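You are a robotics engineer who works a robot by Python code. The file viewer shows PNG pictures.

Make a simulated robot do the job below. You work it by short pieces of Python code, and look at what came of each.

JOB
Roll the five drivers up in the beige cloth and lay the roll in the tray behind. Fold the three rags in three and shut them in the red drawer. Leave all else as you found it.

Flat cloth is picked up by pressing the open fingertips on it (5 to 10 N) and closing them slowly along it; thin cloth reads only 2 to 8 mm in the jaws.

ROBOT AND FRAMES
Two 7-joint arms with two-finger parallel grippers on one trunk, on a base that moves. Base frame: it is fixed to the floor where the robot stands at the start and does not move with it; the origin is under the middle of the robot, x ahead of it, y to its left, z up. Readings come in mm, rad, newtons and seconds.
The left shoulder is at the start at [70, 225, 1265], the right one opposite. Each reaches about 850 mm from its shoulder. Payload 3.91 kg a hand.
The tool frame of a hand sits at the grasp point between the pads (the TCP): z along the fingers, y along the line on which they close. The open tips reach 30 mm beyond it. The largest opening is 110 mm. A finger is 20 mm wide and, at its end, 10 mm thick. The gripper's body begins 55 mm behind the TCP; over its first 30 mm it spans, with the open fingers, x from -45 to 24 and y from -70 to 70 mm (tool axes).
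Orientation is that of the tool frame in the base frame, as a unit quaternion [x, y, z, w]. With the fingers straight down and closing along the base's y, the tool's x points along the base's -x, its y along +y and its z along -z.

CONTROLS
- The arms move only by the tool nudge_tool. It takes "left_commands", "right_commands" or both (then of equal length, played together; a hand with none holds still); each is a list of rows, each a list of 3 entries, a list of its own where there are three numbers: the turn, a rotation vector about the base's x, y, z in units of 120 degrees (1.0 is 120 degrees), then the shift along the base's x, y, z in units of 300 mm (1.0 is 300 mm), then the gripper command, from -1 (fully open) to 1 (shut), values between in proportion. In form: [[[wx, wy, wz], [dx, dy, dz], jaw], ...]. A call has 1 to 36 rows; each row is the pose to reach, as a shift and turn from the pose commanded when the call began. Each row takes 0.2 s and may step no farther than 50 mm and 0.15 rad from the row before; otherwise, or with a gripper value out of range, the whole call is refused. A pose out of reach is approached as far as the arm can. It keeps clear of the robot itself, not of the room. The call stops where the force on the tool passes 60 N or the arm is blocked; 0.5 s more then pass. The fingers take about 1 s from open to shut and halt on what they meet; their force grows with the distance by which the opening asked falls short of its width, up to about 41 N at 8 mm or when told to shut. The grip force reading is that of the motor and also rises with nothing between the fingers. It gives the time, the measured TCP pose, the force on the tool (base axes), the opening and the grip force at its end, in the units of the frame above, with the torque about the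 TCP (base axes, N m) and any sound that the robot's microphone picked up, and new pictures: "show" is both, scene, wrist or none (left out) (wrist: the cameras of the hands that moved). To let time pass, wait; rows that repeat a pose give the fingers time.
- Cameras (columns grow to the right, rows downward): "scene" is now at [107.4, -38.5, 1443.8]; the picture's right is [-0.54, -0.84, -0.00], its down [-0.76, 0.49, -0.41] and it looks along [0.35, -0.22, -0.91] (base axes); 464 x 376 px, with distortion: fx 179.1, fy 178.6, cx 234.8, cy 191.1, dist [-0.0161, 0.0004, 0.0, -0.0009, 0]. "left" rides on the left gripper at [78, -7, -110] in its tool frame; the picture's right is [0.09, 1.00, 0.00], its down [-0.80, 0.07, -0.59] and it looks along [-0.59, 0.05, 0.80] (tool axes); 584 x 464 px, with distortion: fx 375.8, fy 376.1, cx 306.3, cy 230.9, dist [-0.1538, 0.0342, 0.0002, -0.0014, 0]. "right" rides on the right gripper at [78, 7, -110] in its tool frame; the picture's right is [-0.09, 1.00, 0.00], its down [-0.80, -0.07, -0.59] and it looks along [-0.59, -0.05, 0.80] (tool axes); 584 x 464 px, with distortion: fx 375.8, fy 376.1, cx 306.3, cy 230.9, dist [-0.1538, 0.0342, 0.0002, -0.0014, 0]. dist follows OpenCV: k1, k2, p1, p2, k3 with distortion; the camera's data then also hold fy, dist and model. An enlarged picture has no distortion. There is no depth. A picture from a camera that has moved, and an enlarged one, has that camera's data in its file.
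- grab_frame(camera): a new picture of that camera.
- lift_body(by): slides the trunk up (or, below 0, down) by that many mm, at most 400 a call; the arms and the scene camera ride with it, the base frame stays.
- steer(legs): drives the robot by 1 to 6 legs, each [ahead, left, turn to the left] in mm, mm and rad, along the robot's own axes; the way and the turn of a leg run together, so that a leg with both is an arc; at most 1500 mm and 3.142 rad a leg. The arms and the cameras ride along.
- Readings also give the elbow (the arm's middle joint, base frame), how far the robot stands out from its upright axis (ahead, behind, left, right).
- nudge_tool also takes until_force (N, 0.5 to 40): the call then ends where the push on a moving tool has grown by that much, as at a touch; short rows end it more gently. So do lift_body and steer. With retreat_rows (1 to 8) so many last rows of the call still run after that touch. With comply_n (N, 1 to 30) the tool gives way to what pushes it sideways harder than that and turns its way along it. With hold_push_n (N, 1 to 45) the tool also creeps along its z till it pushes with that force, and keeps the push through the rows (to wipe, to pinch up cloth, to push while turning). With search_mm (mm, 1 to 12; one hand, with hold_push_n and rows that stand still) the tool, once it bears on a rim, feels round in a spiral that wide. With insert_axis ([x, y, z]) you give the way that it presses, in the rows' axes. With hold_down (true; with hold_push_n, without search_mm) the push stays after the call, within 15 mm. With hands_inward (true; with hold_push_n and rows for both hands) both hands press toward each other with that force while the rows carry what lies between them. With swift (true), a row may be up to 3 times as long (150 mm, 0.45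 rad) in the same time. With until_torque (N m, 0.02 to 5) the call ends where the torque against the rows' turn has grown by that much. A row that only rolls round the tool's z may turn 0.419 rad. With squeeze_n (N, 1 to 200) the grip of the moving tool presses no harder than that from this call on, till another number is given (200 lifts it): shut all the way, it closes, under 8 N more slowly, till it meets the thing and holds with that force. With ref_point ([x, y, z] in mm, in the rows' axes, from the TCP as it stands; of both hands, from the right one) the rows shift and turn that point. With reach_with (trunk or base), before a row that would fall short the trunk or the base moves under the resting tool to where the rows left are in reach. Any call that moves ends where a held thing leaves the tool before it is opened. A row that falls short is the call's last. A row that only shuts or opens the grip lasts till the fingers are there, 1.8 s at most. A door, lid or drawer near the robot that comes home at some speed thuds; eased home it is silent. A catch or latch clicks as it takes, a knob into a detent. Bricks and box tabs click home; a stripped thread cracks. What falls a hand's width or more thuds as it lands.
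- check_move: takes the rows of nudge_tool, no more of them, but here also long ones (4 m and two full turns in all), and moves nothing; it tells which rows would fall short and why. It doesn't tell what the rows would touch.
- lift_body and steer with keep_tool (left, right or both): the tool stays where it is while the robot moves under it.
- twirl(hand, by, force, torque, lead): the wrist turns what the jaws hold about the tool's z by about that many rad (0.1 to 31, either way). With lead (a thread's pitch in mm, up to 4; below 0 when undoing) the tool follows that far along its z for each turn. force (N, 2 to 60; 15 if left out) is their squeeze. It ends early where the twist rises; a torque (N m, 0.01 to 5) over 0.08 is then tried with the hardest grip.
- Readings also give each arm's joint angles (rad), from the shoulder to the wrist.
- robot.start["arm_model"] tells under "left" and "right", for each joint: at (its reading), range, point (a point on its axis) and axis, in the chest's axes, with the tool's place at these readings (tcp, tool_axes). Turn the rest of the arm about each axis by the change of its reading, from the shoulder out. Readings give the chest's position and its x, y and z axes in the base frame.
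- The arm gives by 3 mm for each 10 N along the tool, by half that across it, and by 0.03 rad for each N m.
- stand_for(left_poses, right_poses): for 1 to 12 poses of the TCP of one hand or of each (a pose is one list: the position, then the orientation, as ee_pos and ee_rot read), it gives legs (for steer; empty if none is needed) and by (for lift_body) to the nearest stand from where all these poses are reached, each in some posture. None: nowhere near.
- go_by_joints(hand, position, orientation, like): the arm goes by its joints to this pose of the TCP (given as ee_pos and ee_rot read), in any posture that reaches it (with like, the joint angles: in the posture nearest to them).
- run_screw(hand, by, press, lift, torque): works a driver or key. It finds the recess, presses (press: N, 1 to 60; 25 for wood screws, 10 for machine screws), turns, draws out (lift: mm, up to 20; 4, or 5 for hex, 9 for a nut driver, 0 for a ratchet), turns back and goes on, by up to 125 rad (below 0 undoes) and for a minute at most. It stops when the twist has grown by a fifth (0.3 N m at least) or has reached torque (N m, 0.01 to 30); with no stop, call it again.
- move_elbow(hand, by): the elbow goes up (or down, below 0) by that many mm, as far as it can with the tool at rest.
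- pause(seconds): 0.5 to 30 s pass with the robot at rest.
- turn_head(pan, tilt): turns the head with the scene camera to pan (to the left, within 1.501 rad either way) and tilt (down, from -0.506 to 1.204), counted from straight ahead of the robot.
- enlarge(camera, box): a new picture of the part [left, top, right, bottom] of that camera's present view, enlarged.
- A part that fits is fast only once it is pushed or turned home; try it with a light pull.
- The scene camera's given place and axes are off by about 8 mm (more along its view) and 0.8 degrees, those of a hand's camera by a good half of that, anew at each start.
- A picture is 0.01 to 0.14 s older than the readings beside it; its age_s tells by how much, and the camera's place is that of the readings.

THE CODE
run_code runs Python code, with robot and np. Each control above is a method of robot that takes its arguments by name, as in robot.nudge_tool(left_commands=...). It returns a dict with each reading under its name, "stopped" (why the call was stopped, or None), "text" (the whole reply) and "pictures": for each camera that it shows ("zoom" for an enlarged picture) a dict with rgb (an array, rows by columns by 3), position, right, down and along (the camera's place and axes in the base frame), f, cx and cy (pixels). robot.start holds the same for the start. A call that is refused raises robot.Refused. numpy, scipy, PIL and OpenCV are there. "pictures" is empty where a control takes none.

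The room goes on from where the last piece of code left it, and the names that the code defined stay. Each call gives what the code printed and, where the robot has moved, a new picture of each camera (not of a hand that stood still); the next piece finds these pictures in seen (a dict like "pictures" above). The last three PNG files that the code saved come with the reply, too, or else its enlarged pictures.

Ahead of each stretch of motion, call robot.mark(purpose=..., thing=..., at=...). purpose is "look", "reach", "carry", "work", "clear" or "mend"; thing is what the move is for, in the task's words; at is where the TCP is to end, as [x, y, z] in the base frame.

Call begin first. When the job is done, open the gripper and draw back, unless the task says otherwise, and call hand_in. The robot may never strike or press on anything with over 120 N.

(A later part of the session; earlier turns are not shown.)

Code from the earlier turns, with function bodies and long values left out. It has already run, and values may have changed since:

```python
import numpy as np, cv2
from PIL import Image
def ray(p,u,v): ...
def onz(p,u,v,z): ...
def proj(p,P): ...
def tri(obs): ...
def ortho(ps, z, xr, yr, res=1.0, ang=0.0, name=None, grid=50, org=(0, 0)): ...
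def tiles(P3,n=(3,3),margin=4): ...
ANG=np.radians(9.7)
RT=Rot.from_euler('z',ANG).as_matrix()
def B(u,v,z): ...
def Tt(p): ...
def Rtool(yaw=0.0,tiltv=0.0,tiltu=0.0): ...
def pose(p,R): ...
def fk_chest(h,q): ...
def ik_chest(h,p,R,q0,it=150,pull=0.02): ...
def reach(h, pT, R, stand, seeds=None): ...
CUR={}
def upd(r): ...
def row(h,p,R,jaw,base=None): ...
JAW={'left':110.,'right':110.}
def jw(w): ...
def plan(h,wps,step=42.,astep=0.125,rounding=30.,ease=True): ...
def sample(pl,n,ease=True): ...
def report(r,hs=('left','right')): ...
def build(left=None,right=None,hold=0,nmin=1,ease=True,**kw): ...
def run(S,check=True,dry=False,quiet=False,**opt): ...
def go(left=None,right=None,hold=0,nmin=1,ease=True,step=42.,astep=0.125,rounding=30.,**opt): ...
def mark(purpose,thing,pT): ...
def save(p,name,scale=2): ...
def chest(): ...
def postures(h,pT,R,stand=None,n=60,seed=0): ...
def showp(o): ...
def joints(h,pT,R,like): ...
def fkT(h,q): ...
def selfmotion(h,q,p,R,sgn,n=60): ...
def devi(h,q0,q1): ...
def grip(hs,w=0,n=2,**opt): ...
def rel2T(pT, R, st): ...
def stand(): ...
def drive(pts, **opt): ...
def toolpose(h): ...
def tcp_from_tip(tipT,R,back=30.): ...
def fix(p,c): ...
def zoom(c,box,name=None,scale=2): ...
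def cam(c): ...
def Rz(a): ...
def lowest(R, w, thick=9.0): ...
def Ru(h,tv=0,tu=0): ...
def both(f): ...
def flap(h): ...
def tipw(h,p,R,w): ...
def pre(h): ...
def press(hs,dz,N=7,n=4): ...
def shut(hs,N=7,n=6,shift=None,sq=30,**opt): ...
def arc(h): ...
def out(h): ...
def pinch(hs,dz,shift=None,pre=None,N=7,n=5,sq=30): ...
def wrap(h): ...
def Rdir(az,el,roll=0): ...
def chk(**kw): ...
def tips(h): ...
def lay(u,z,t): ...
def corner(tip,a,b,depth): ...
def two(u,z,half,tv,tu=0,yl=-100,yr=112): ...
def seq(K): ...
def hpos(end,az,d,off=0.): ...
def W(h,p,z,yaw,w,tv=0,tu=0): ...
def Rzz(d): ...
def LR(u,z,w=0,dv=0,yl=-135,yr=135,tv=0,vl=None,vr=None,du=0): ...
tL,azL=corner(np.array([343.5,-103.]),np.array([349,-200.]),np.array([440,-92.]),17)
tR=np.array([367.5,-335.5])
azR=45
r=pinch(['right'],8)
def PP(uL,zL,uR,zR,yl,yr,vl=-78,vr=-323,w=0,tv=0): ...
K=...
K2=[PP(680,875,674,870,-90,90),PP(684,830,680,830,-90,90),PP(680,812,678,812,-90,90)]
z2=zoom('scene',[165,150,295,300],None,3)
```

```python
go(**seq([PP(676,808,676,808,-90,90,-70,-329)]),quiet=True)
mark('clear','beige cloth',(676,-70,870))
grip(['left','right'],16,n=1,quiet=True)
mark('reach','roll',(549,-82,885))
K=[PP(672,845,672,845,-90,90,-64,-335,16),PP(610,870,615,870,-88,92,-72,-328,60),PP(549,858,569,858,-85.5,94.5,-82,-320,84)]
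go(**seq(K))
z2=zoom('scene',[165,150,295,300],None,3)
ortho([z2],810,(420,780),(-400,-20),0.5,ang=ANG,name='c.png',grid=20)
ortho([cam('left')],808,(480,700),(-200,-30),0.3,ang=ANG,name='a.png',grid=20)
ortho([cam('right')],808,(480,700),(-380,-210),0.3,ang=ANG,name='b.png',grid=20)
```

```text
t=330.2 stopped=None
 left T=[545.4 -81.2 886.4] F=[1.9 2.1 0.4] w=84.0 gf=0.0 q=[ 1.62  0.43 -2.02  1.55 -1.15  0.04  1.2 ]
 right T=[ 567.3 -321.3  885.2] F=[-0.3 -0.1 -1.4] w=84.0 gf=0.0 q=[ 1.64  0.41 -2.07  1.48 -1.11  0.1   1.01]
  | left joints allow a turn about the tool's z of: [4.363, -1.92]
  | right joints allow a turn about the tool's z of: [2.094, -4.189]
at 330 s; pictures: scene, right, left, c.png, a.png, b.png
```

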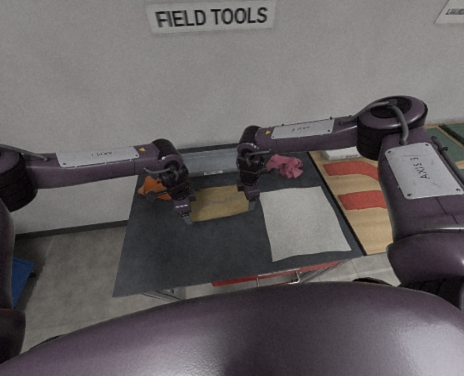

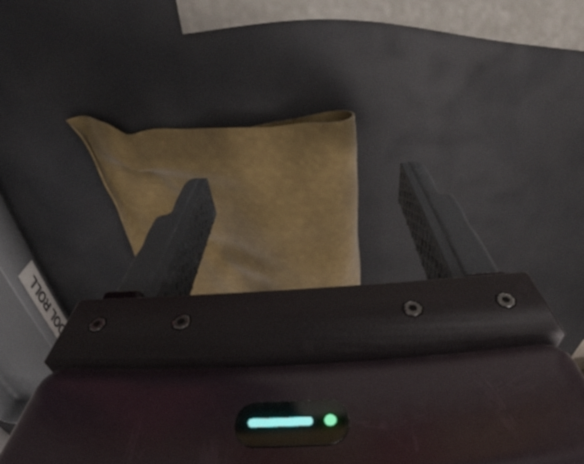

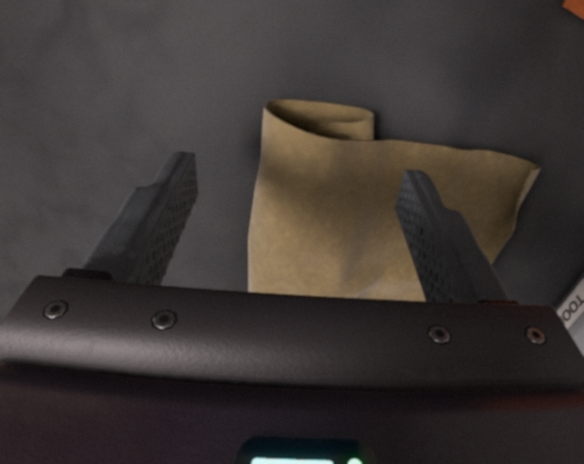

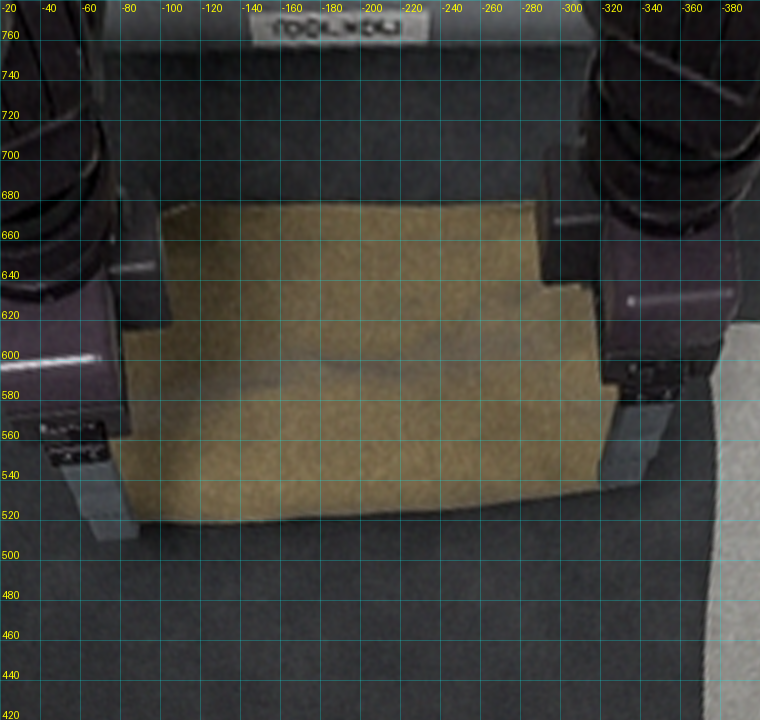

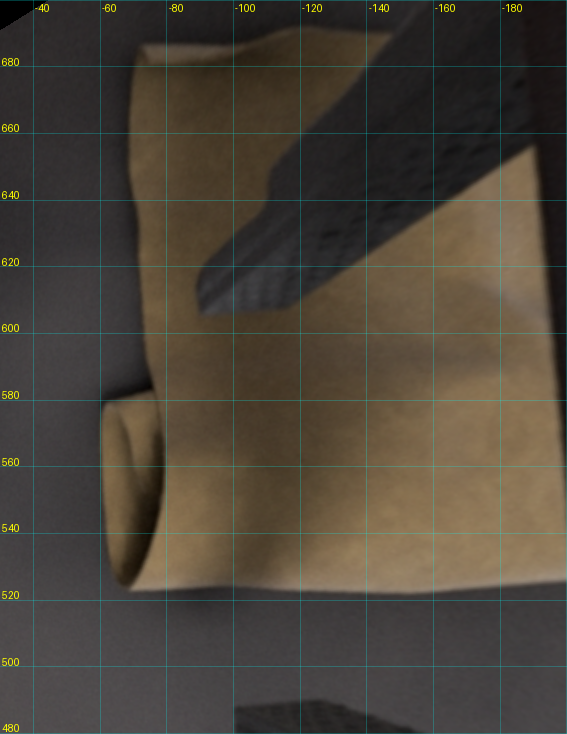

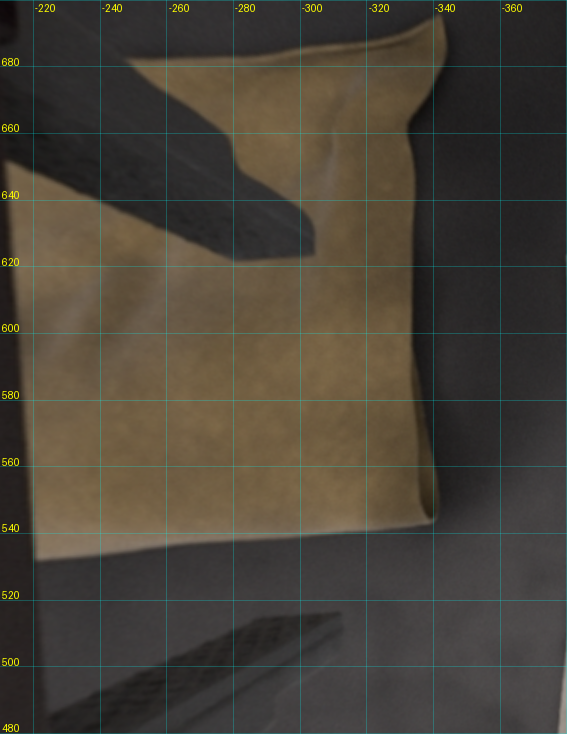

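```python
mark('reach','roll',(552,-89,831))
go(**seq([PP(552,812,571,812,-85.5,94.5,-89,-320.5,80)]))
r=pinch(['left','right'],9,N=6,n=7,sq=200)
Image.fromarray(np.hstack([cam('left')['rgb'],cam('right')['rgb']]).astype(np.uint8)).save('h.png')
z3=zoom('scene',[180,165,265,235],'a.png',2)
```

```text
t=332.0 stopped=None
 left T=[551.5 -88.6 838.9] F=[-0.4  1.3 -0.4] w=80.0 gf=0.1 q=[ 1.52  0.36 -2.06  1.42 -1.07  0.03  1.16]
 right T=[ 569.6 -321.8  838.7] F=[-1.6 -1.  -0.4] w=80.0 gf=0.2 q=[ 1.54  0.37 -2.09  1.38 -1.04  0.07  0.96]
  | left joints allow a turn about the tool's z of: [4.363, -2.094]
  | right joints allow a turn about the tool's z of: [2.269, -4.189]
t=341.1 stopped=None
 left T=[551.1 -90.  831.7] F=[-0.2 -0.5  6.7] w=6.8 gf=23.6 q=[ 1.5   0.36 -2.06  1.41 -1.05  0.02  1.15]
 right T=[ 570.7 -320.   831.4] F=[-0.1  1.1  5.7] w=8.4 gf=41.1 q=[ 1.51  0.36 -2.09  1.35 -1.03  0.06  0.95]
  | left joints allow a turn about the tool's z of: [4.363, -2.094]
  | right joints allow a turn about the tool's z of: [2.269, -4.189]
at 341 s; pictures: scene, right, left, h.png, a.png
```

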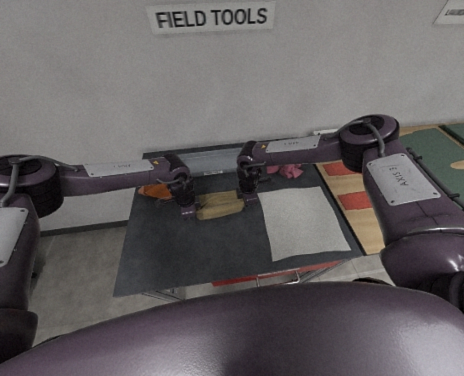

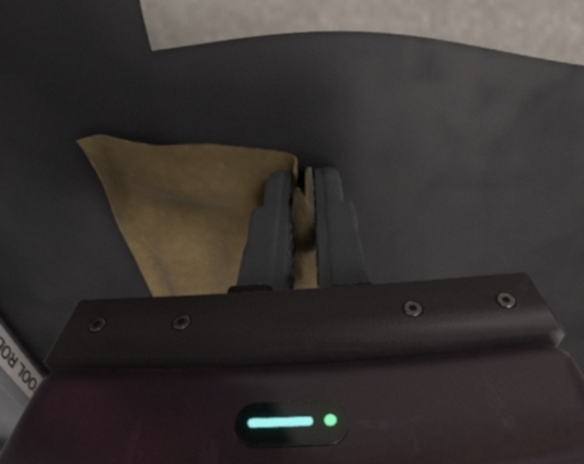

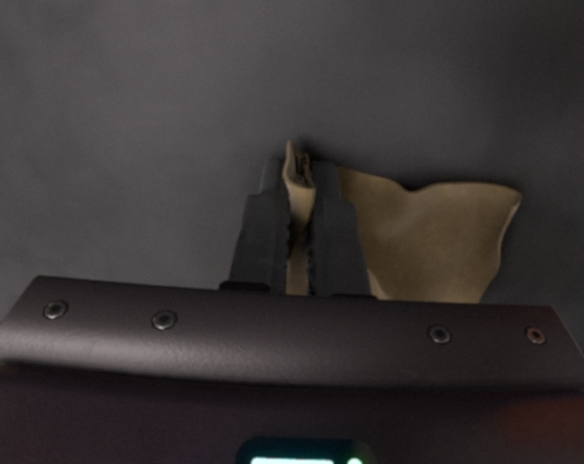

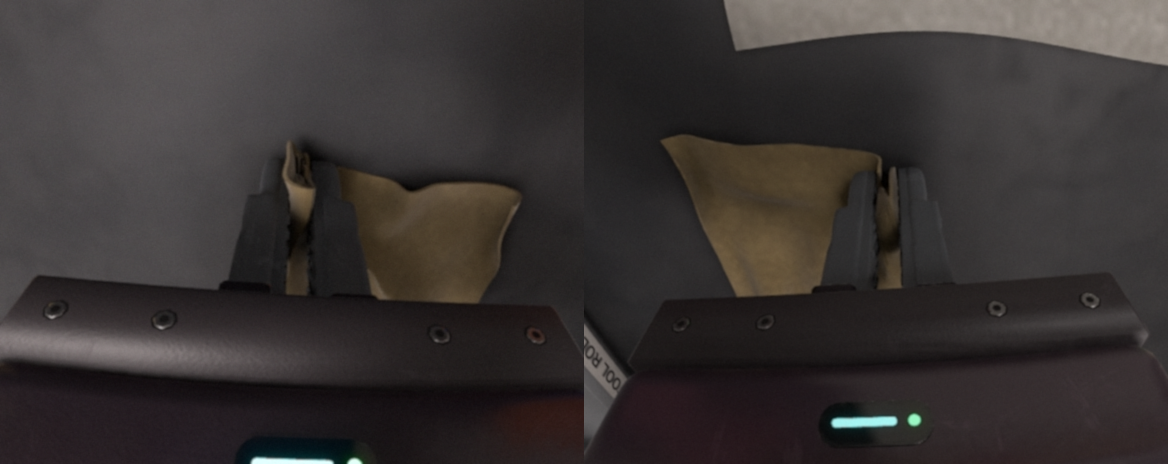

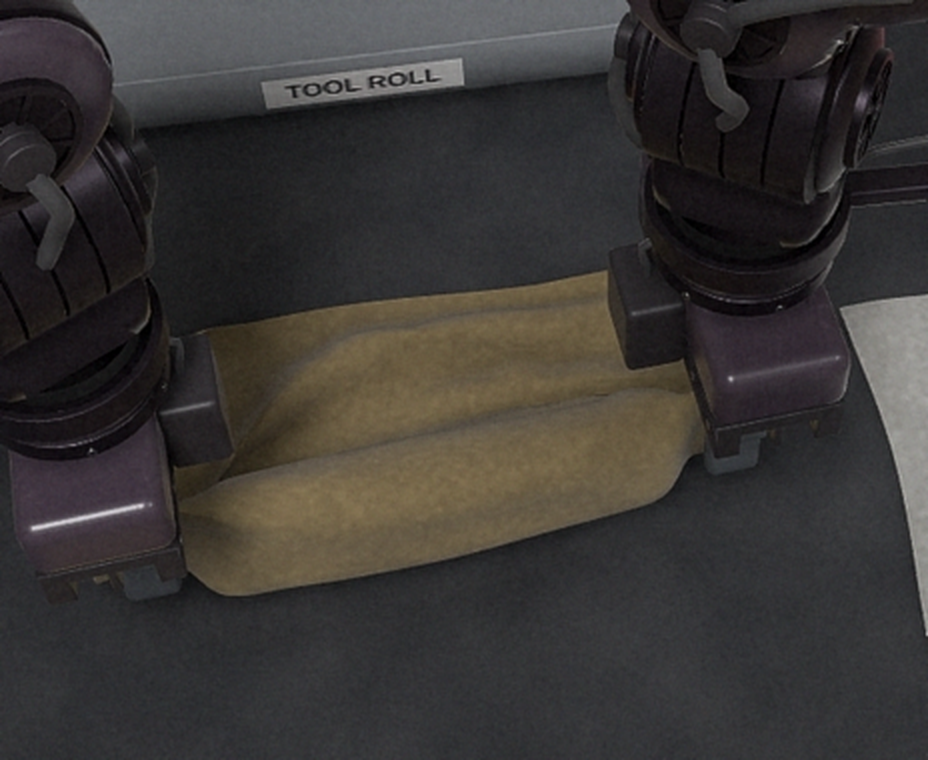

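```python
mark('carry','roll',(845,-75,840))
r=go(**seq([PP(552,824,571,824,-85.5,94.5,-91.5,-318,0)]),nmin=4,hold=2,squeeze_n=200)
Image.fromarray(np.hstack([cam('left')['rgb'],cam('right')['rgb']]).astype(np.uint8)).save('h.png')
z3=zoom('scene',[180,165,265,235],'a.png',2)
```

```text
t=342.4 stopped=None
 left T=[552.6 -89.5 852. ] F=[ 1.1 -0.3 -1.7] w=6.4 gf=22.8 q=[ 1.54  0.38 -2.04  1.45 -1.09  0.02  1.16]
 right T=[ 570.7 -319.2  850.6] F=[-0.9  0.8 -3.5] w=8.4 gf=40.5 q=[ 1.55  0.38 -2.07  1.39 -1.07  0.07  0.96]
  | left joints allow a turn about the tool's z of: [4.363, -2.094]
  | right joints allow a turn about the tool's z of: [2.269, -4.189]
at 342 s; pictures: scene, right, left, h.png, a.png
```

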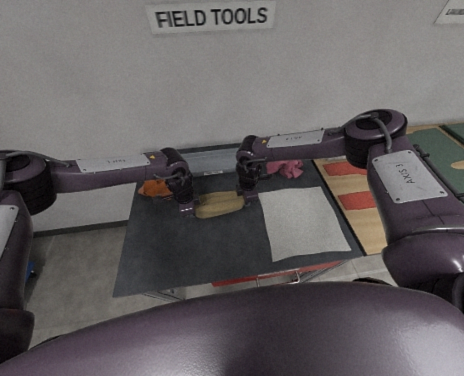

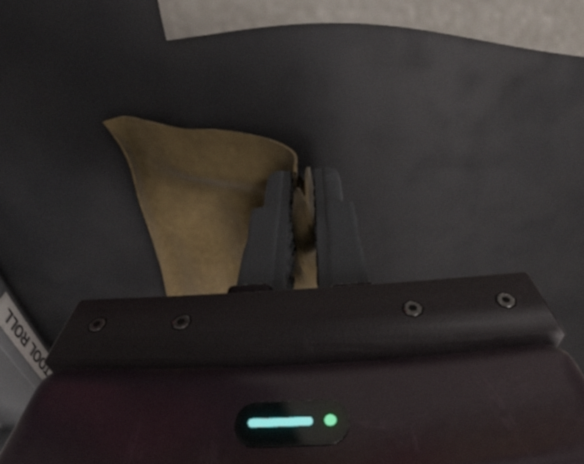

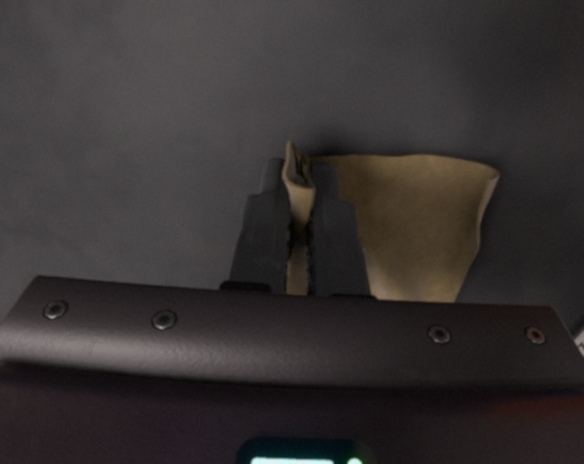

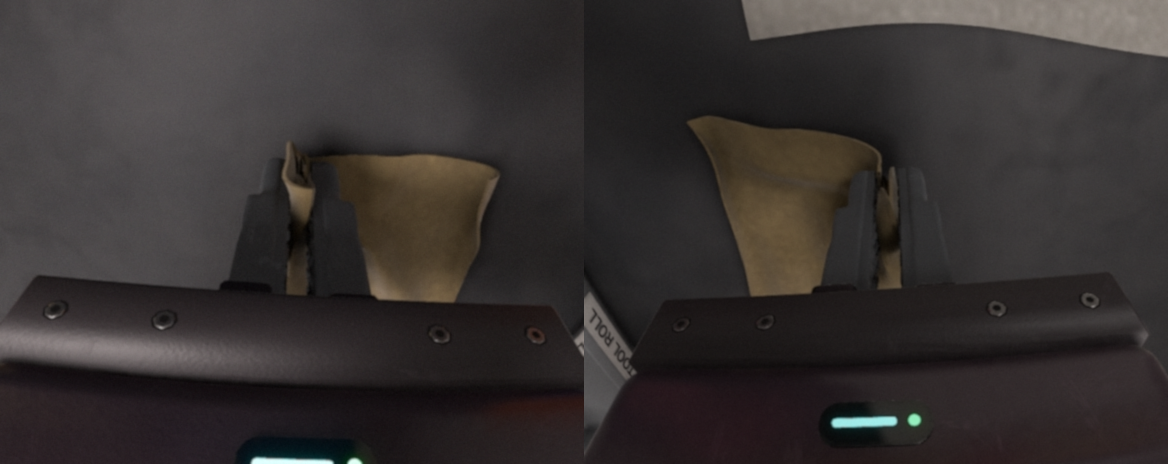

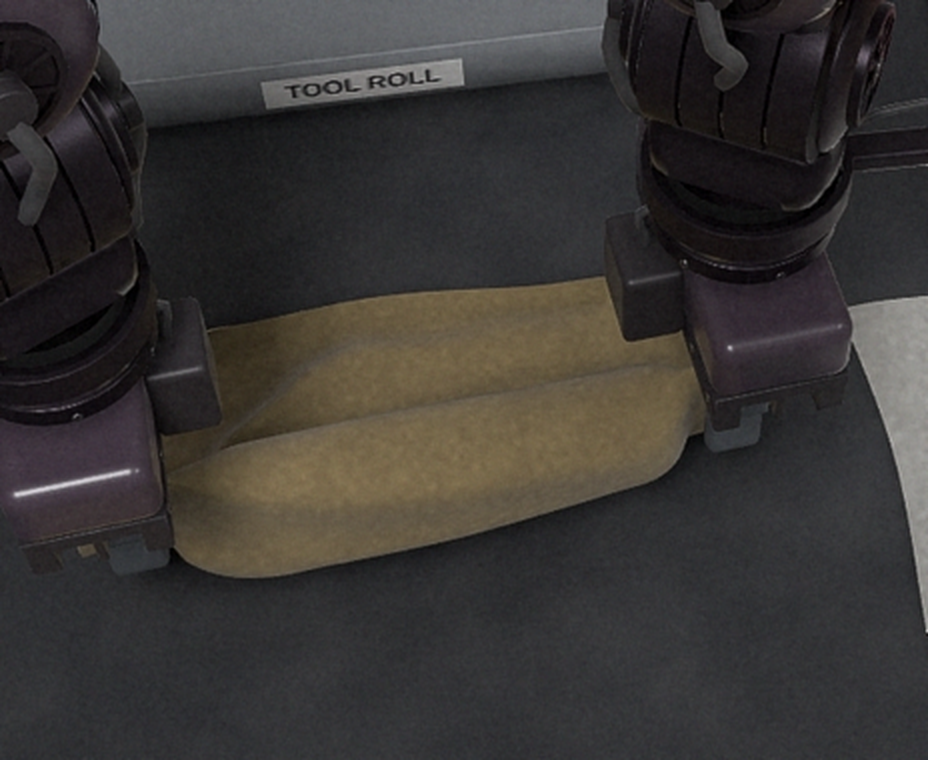

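```python
r=go(**seq([PP(575,862,585,862,-88,92,-86,-313,0),PP(610,872,610,872,-90,90,-78,-306,0)]),step=18,rounding=15)
r=drive([(205,-200,0.7)])
Image.fromarray(np.hstack([cam('left')['rgb'],cam('right')['rgb']]).astype(np.uint8)).save('h.png')
pl=cam('left');pr=cam('right')
ortho([pl,pr],835,(700,960),(-420,40),0.45,ang=ANG,name='c.png',grid=20)
z3=zoom('scene',[160,175,290,275],'a.png',2)
```

```text
t=344.1 stopped=None
 left T=[610.  -77.4 899.7] F=[ 1.2 -1.5 -1.4] w=6.4 gf=22.3 q=[ 1.62  0.31 -2.03  1.26 -1.17  0.17  0.96]
 right T=[ 609.  -307.7  898.8] F=[-1.2 -0.5 -2. ] w=8.4 gf=41.0 q=[ 1.61  0.31 -2.01  1.25 -1.18  0.17  0.97]
  | left joints allow a turn about the tool's z of: [4.189, -2.269]
  | right joints allow a turn about the tool's z of: [2.094, -4.189]
t=346.3 stopped=None
 left T=[760.5 -76.4 898.6] F=[ 0.7 -0.2 -2.1] w=6.4 gf=22.5 q=[ 1.62  0.31 -2.03  1.25 -1.17  0.18  0.96]
 right T=[ 759.7 -306.   897.4] F=[-0.8  0.8 -1.6] w=8.4 gf=41.5 q=[ 1.61  0.3  -2.01  1.25 -1.18  0.16  0.98]
stand [ 197.3 -196.8    0.4] chest [240.9, -161.3, 1267.6] [620.0, 260.0, 380.0, 380.0]
at 346 s; pictures: scene, right, left, h.png, c.png, a.png
```

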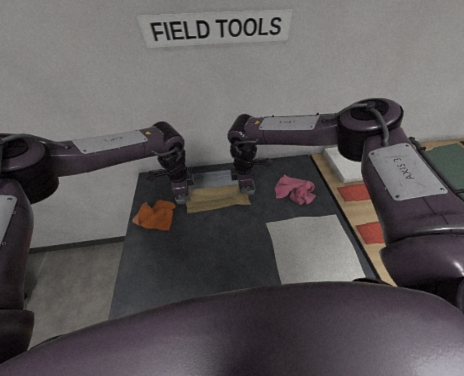

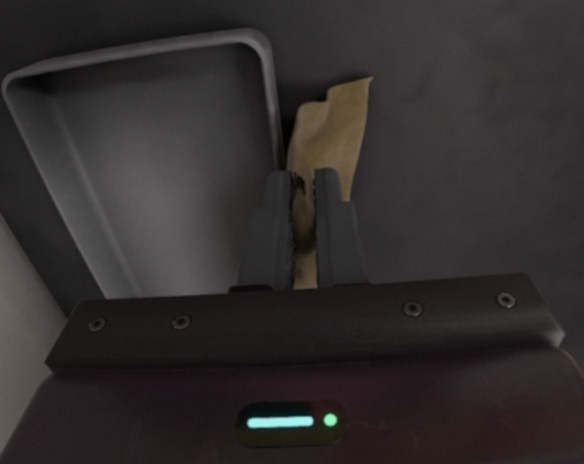

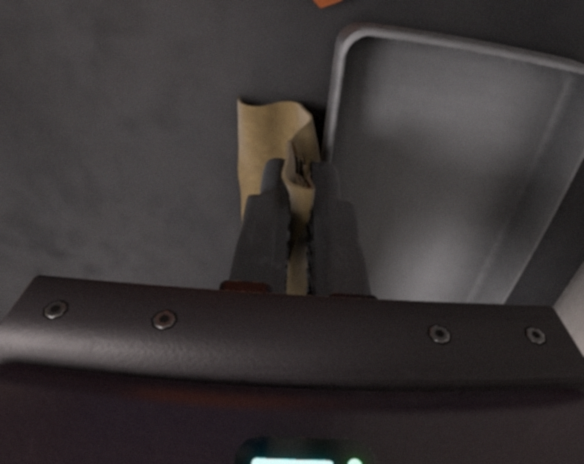

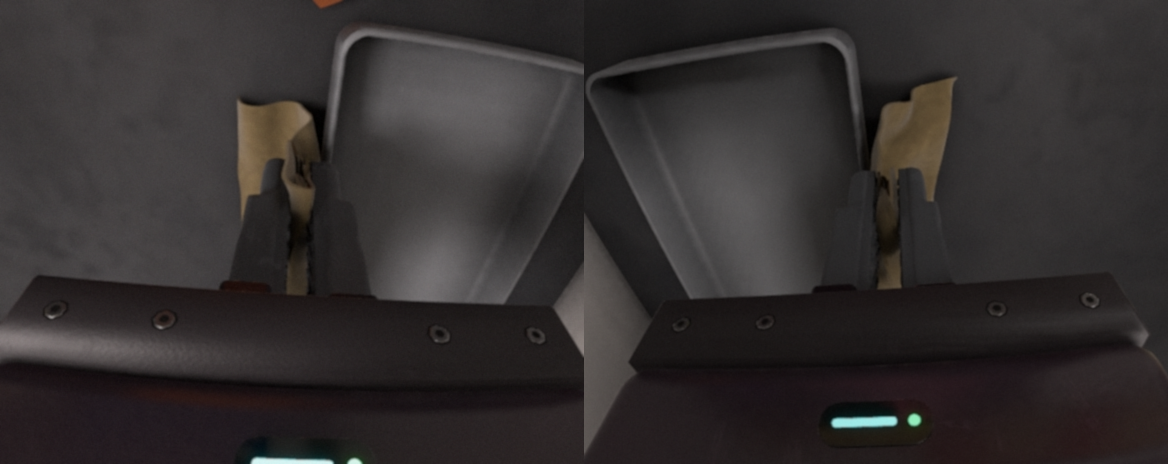

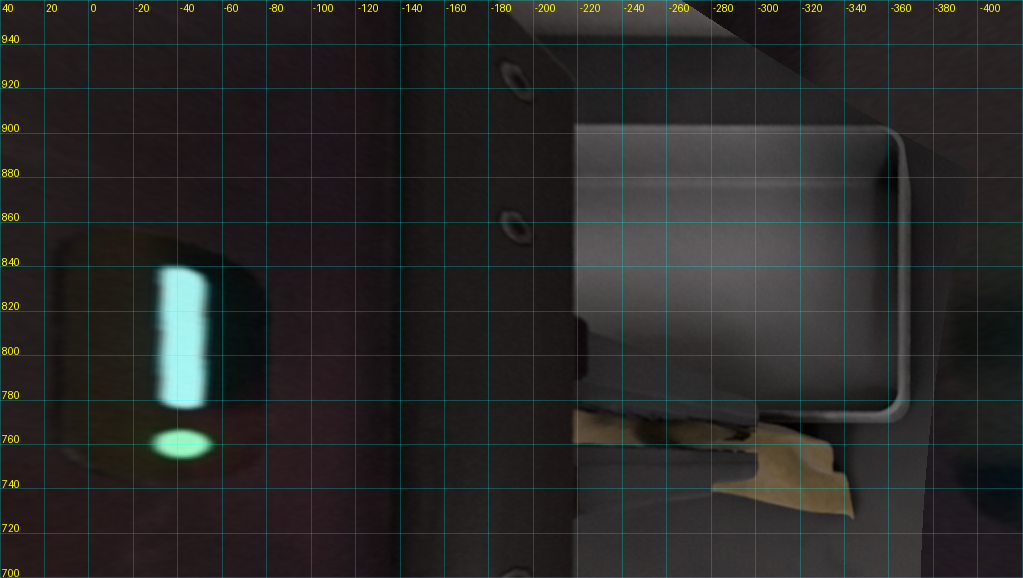

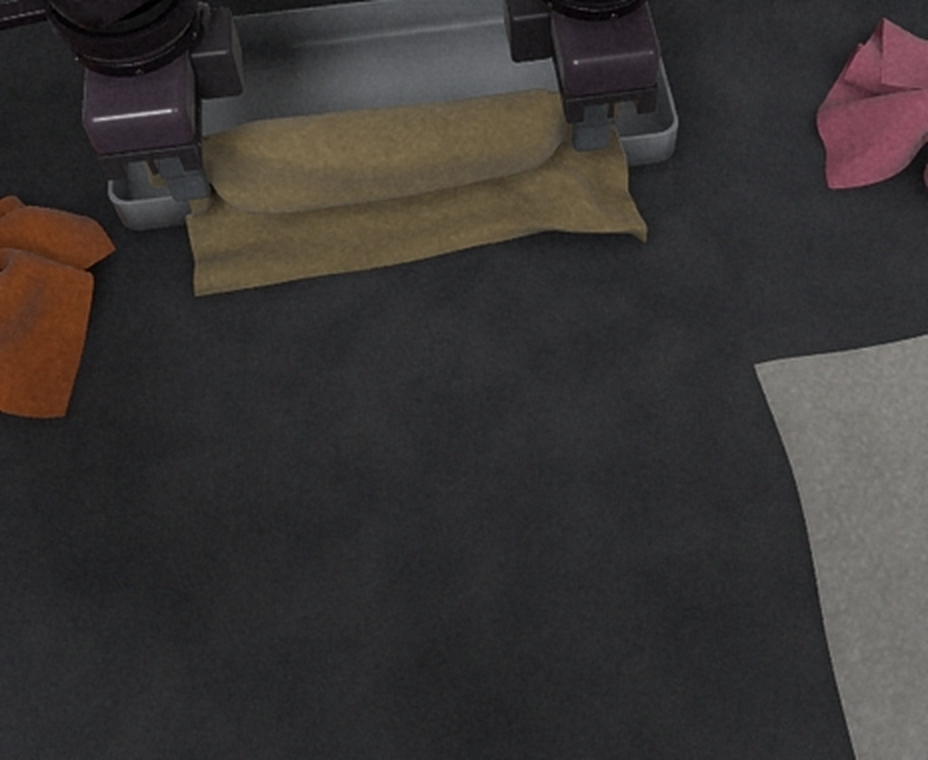

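```python
z3=zoom('scene',[175,175,265,225],None,3)
ortho([z3],801,(660,900),(-400,0),0.4,ang=ANG,name='c.png',grid=20)
ortho([z3],880,(660,900),(-400,0),0.4,ang=ANG,name='b.png',grid=20)
a=ortho([pl],801,(660,920),(-160,20),0.4,ang=ANG,grid=0)
b=ortho([pr],801,(660,920),(-400,-220),0.4,ang=ANG,grid=0)
for nm,p,pts in(('L',pl,[(238,98),(300,101),(240,200)]),('R',pr,[(373,78),(328,88),(350,200)])):
    print(nm,[Tt(onz(p,x,y,801)) for x,y in pts])
print('tray L rim',[Tt(onz(pl,x,y,835)) for x,y in [(336,45),(326,150),(375,25),(580,64),(507,303)]])
print(Tt(z3['position']))
```

```text
L [array([722.8, -63.9, 801. ]), array([757.4, -62.7, 801. ]), array([ 723.8, -130.7,  801. ])]
R [array([ 721.2, -334.8,  801. ]), array([ 745.5, -331.2,  801. ]), array([ 735.6, -259.6,  801. ])]
tray L rim [array([770.8, -26. , 835. ]), array([772.3, -76.2, 835. ]), array([786.5, -15.8, 835. ]), array([887.9, -16.8, 835. ]), array([ 914.1, -175.4,  835. ])]
[ 339.5 -210.4 1459.6]
at 346 s; pictures: c.png, b.png
```

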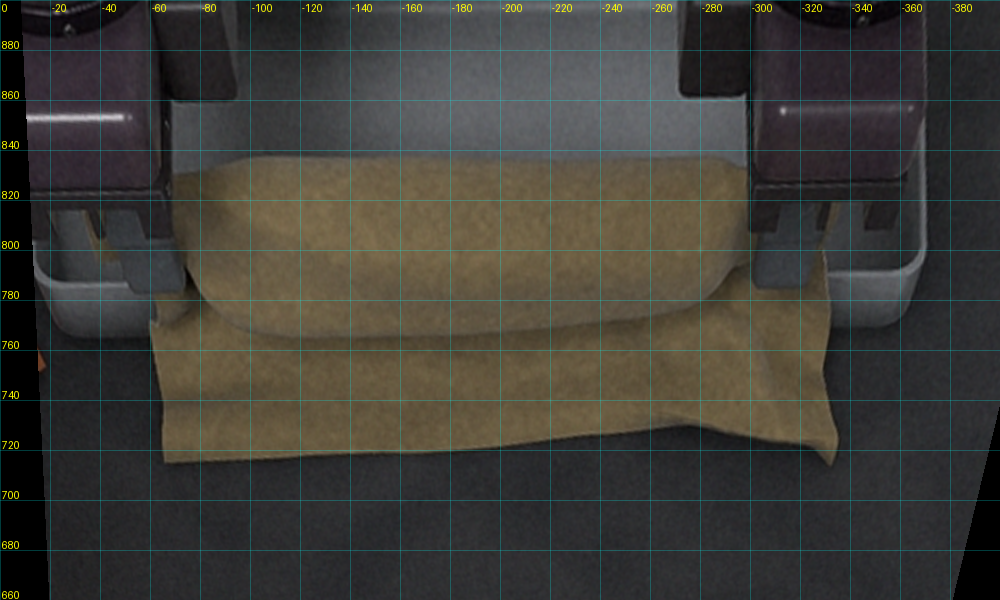

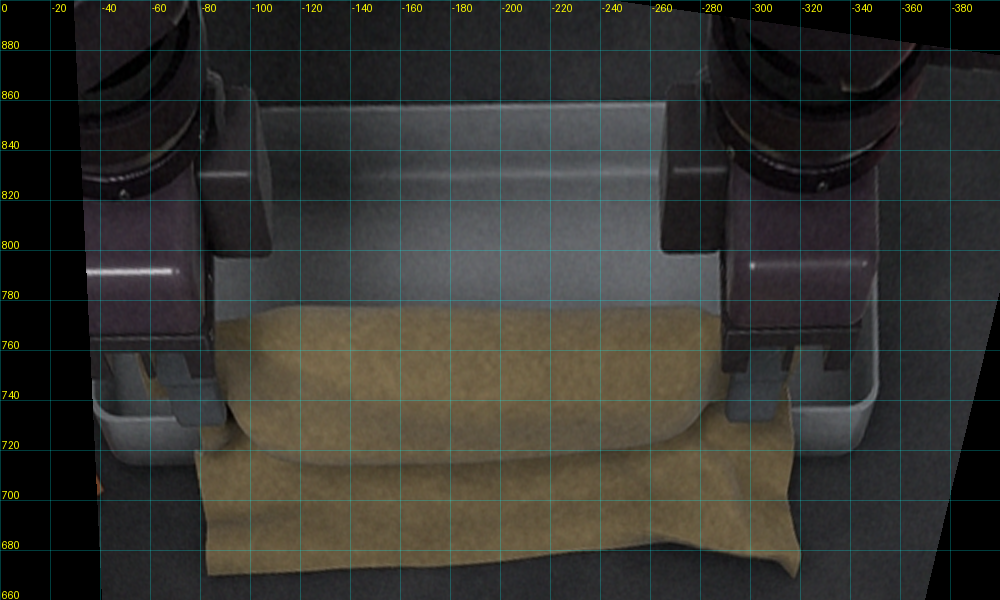

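```python
K=[PP(806,868,806,868,-90,90,-77,-306,0,6),PP(828,838,828,838,-90,90,-77,-306,0,14),PP(850,827,850,827,-90,90,-77,-306,0,22),PP(872,825,872,825,-90,90,-77,-306,0,28),PP(873,814,873,814,-90,90,-77,-306,0,28)]
print(chk(**seq(K),step=20))
mark('carry','roll',(859,-77,840))
r=go(**seq(K),step=20,rounding=10)
z3=zoom('scene',[175,160,265,220],'a.png',2)
ortho([z3],815,(720,940),(-400,0),0.4,ang=ANG,name='c.png',grid=20)
```

```text
ok n=8
t=348.4 stopped=None
 left T=[858.  -77.  841.9] F=[ 0.4 -0.6  3.2] w=6.4 gf=21.6 q=[ 1.48  0.29 -2.13  1.14 -0.7  -0.24  0.9 ]
 right T=[ 858.1 -306.5  841.2] F=[-0.7  1.5 -0.4] w=8.4 gf=41.2 q=[ 1.48  0.28 -2.12  1.14 -0.71 -0.25  0.92]
  | left joints allow a turn about the tool's z of: [4.189, -4.712]
  | right joints allow a turn about the tool's z of: [4.712, -4.189]
at 349 s; pictures: scene, right, left, a.png, c.png
```

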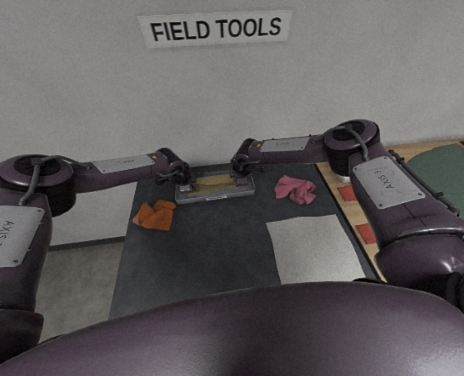

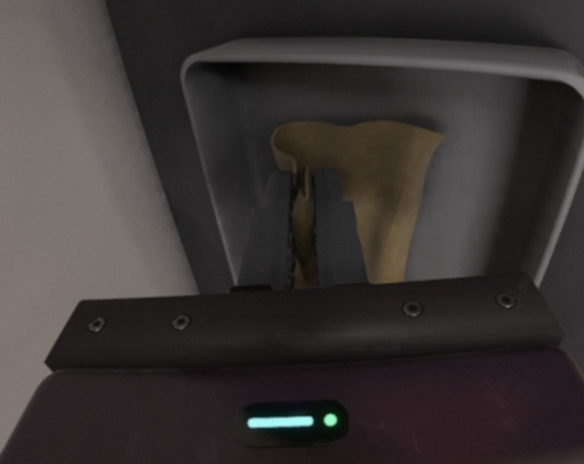

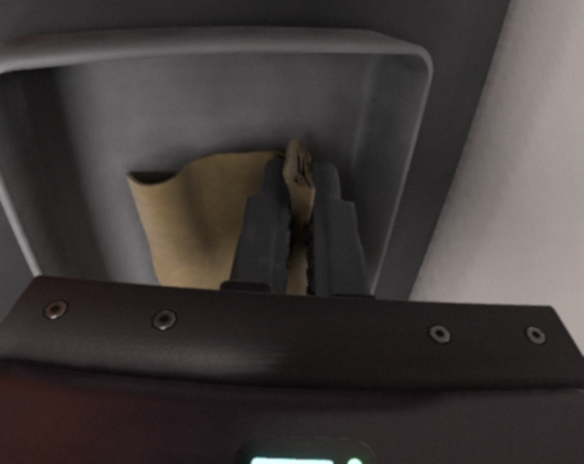

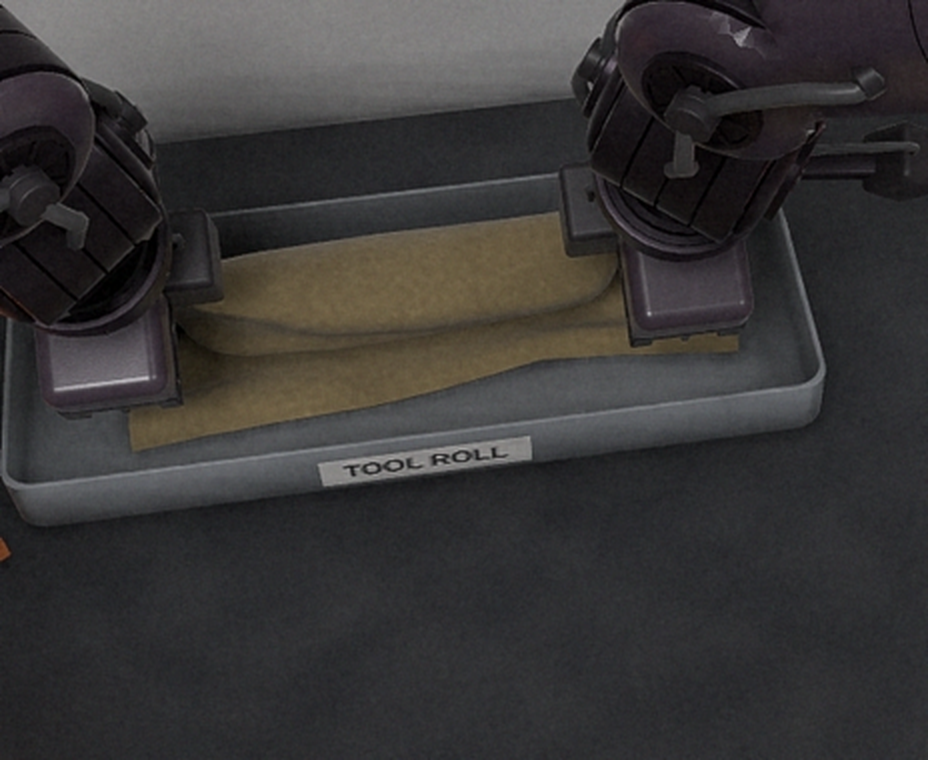

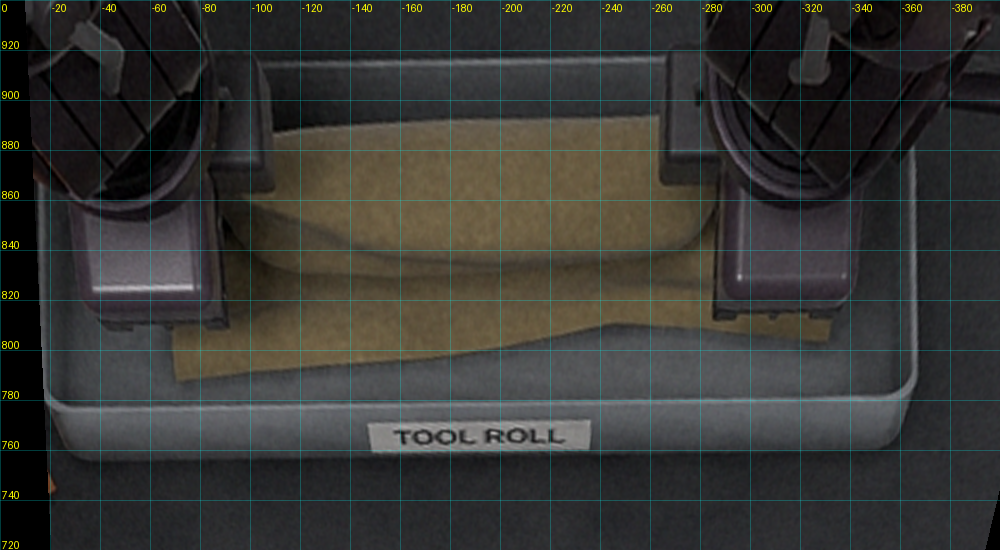

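```python
mark('clear','roll',(850,-77,890))
grip(['left','right'],24,n=1,quiet=True)
K=[PP(853,853,853,853,-90,90,-73,-310,24,26),PP(858,878,858,878,-90,90,-92,-292,16,18),PP(878,868,878,868,-90,90,-118,-268,8,10)]
print(chk(**seq(K),step=25))
r=go(**seq(K),step=25,rounding=12)
z3=zoom('scene',[175,160,265,220],'a.png',2)
ortho([z3],815,(720,940),(-400,0),0.4,ang=ANG,name='c.png',grid=20)
```

```text
ok n=6
t=353.0 stopped=None
 left T=[ 870.9 -117.7  897.7] F=[ 1.   1.5 -0.9] w=8.8 gf=0.0 q=[ 1.52 -0.02 -2.07  0.63 -1.08  0.24  0.76]
 right T=[ 872.  -268.2  897.8] F=[-1.3 -0.2 -1.3] w=8.4 gf=0.0 q=[ 1.51 -0.03 -2.06  0.61 -1.09  0.24  0.77]
  | left joints allow a turn about the tool's z of: [4.189, -4.887]
  | right joints allow a turn about the tool's z of: [4.887, -4.189]
at 353 s; pictures: scene, right, left, a.png, c.png
```

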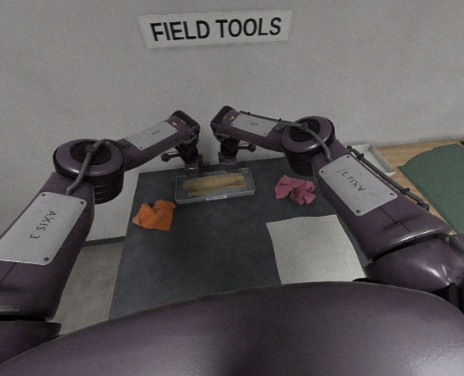

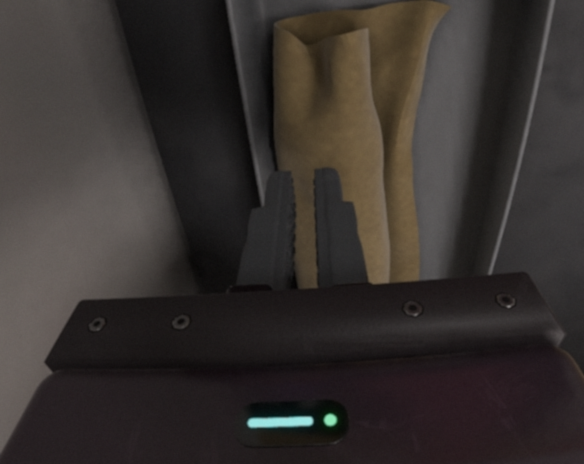

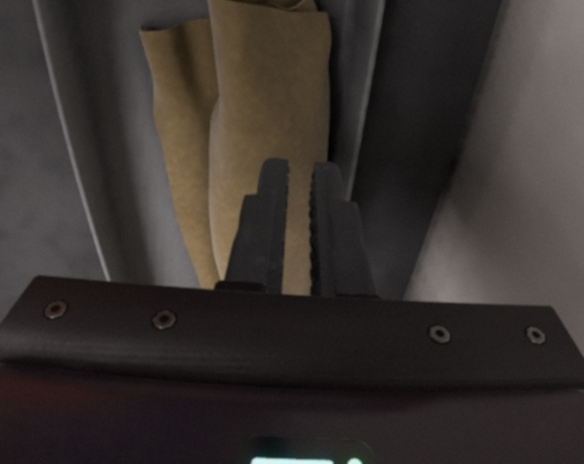

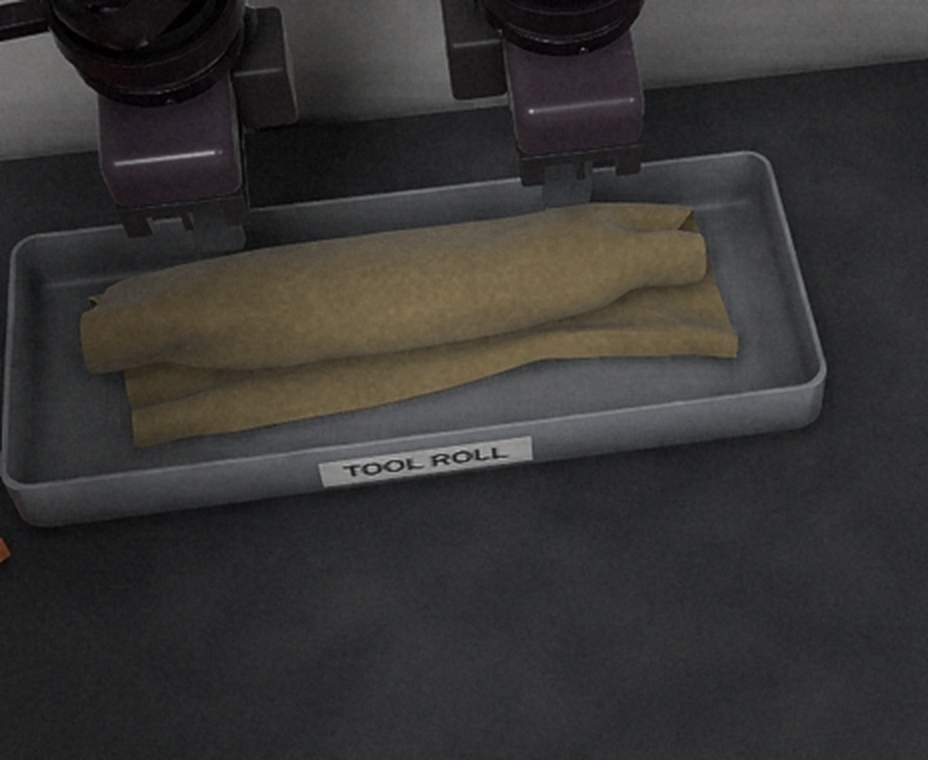

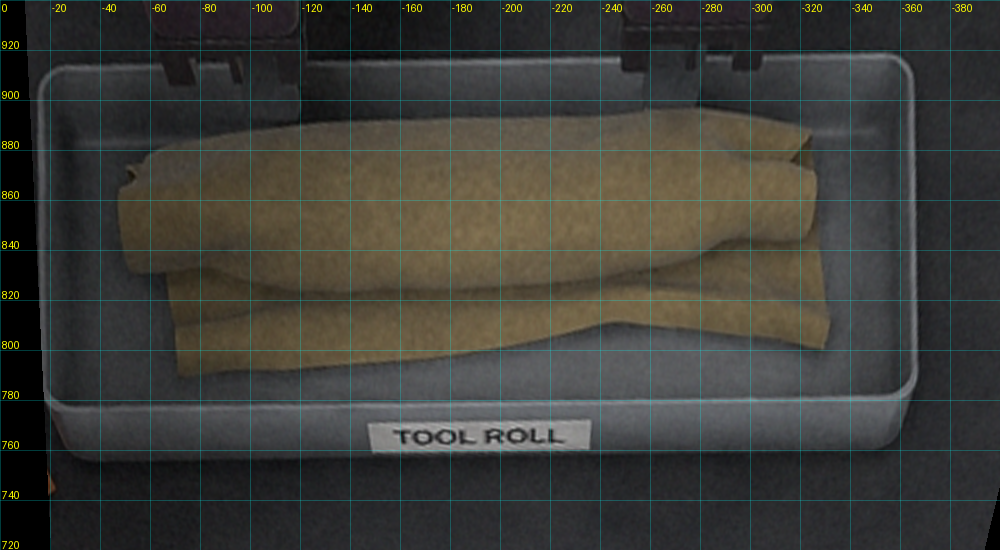

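```python
mark('work','roll',(822,-118,860))
go(**seq([PP(877,843,879,843,-90,90,-120,-266,8,10)]),quiet=True)
r=press(['left','right'],8,N=4,n=3)
print(tips('left'),tips('right'))
S={h:[(CUR[h][0]+RT@np.array([-52*k/8,0,0]),CUR[h][1],JAW[h]) for k in range(1,9)] for h in('left','right')}
r=run(S,check=False,hold_push_n=4)
print(tips('left'),tips('right'))
z3=zoom('scene',[175,160,265,220],'a.png',2)
```

```text
t=355.1 stopped=None
 left T=[ 871.4 -120.1  863.6] F=[0.3 0.2 1.1] w=8.4 gf=0.1 q=[ 1.43 -0.1  -2.12  0.47 -1.03  0.28  0.73]
 right T=[ 874.3 -265.7  860.4] F=[-1.3 -0.2  0.7] w=8.4 gf=0.0 q=[ 1.41 -0.14 -2.14  0.4  -1.03  0.31  0.73]
  | left joints allow a turn about the tool's z of: [4.014, -2.967]
  | right joints allow a turn about the tool's z of: [2.443, -4.014]
[ 876.6 -120.1  834. ] [ 879.5 -265.8  830.9]
t=357.2 stopped=None
 left T=[ 819.2 -118.7  853.4] F=[1.9 1.  0.3] w=7.6 gf=0.0 q=[ 1.47  0.14 -2.    0.95 -1.03  0.03  0.88]
 right T=[ 821.  -266.4  852. ] F=[-0.6  0.4  1.2] w=7.6 gf=0.5 q=[ 1.46  0.13 -1.99  0.94 -1.03  0.01  0.89]
  | left joints allow a turn about the tool's z of: [4.189, -4.887]
  | right joints allow a turn about the tool's z of: [4.712, -4.189]
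[ 824.4 -118.7  823.9] [ 826.4 -266.5  822.5]
at 357 s; pictures: scene, right, left, a.png
```

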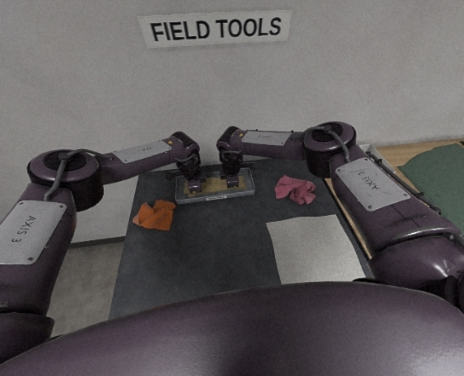

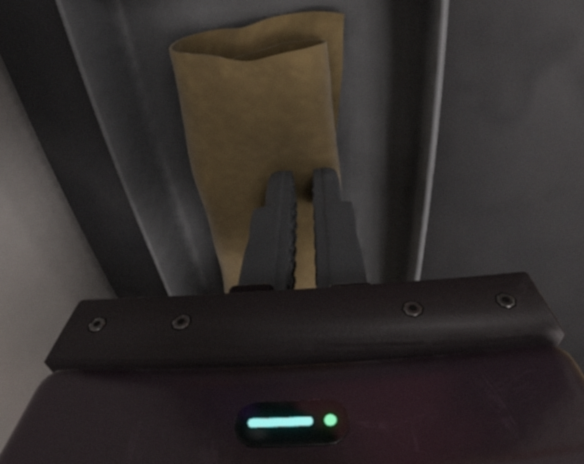

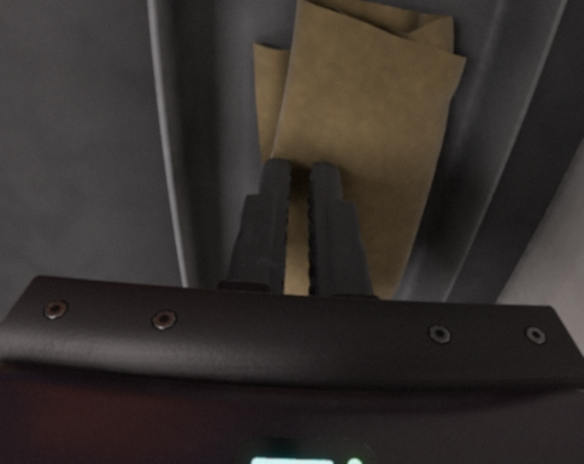

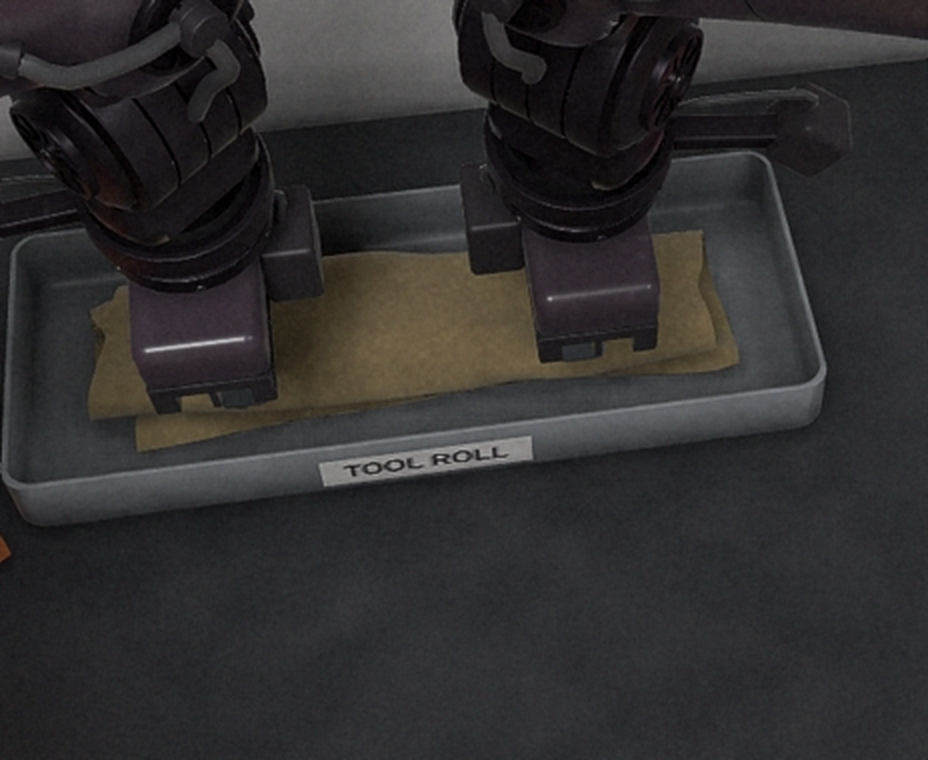

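```python
zo=zoom('scene',[122,190,186,240],'a.png',2)
ortho([zo],808,(600,850),(-40,200),0.3,ang=ANG,name='c.png',grid=20)
zp=zoom('scene',[265,165,329,215],'b.png',2)
```

```text
at 361 s; pictures: a.png, c.png, b.png
```

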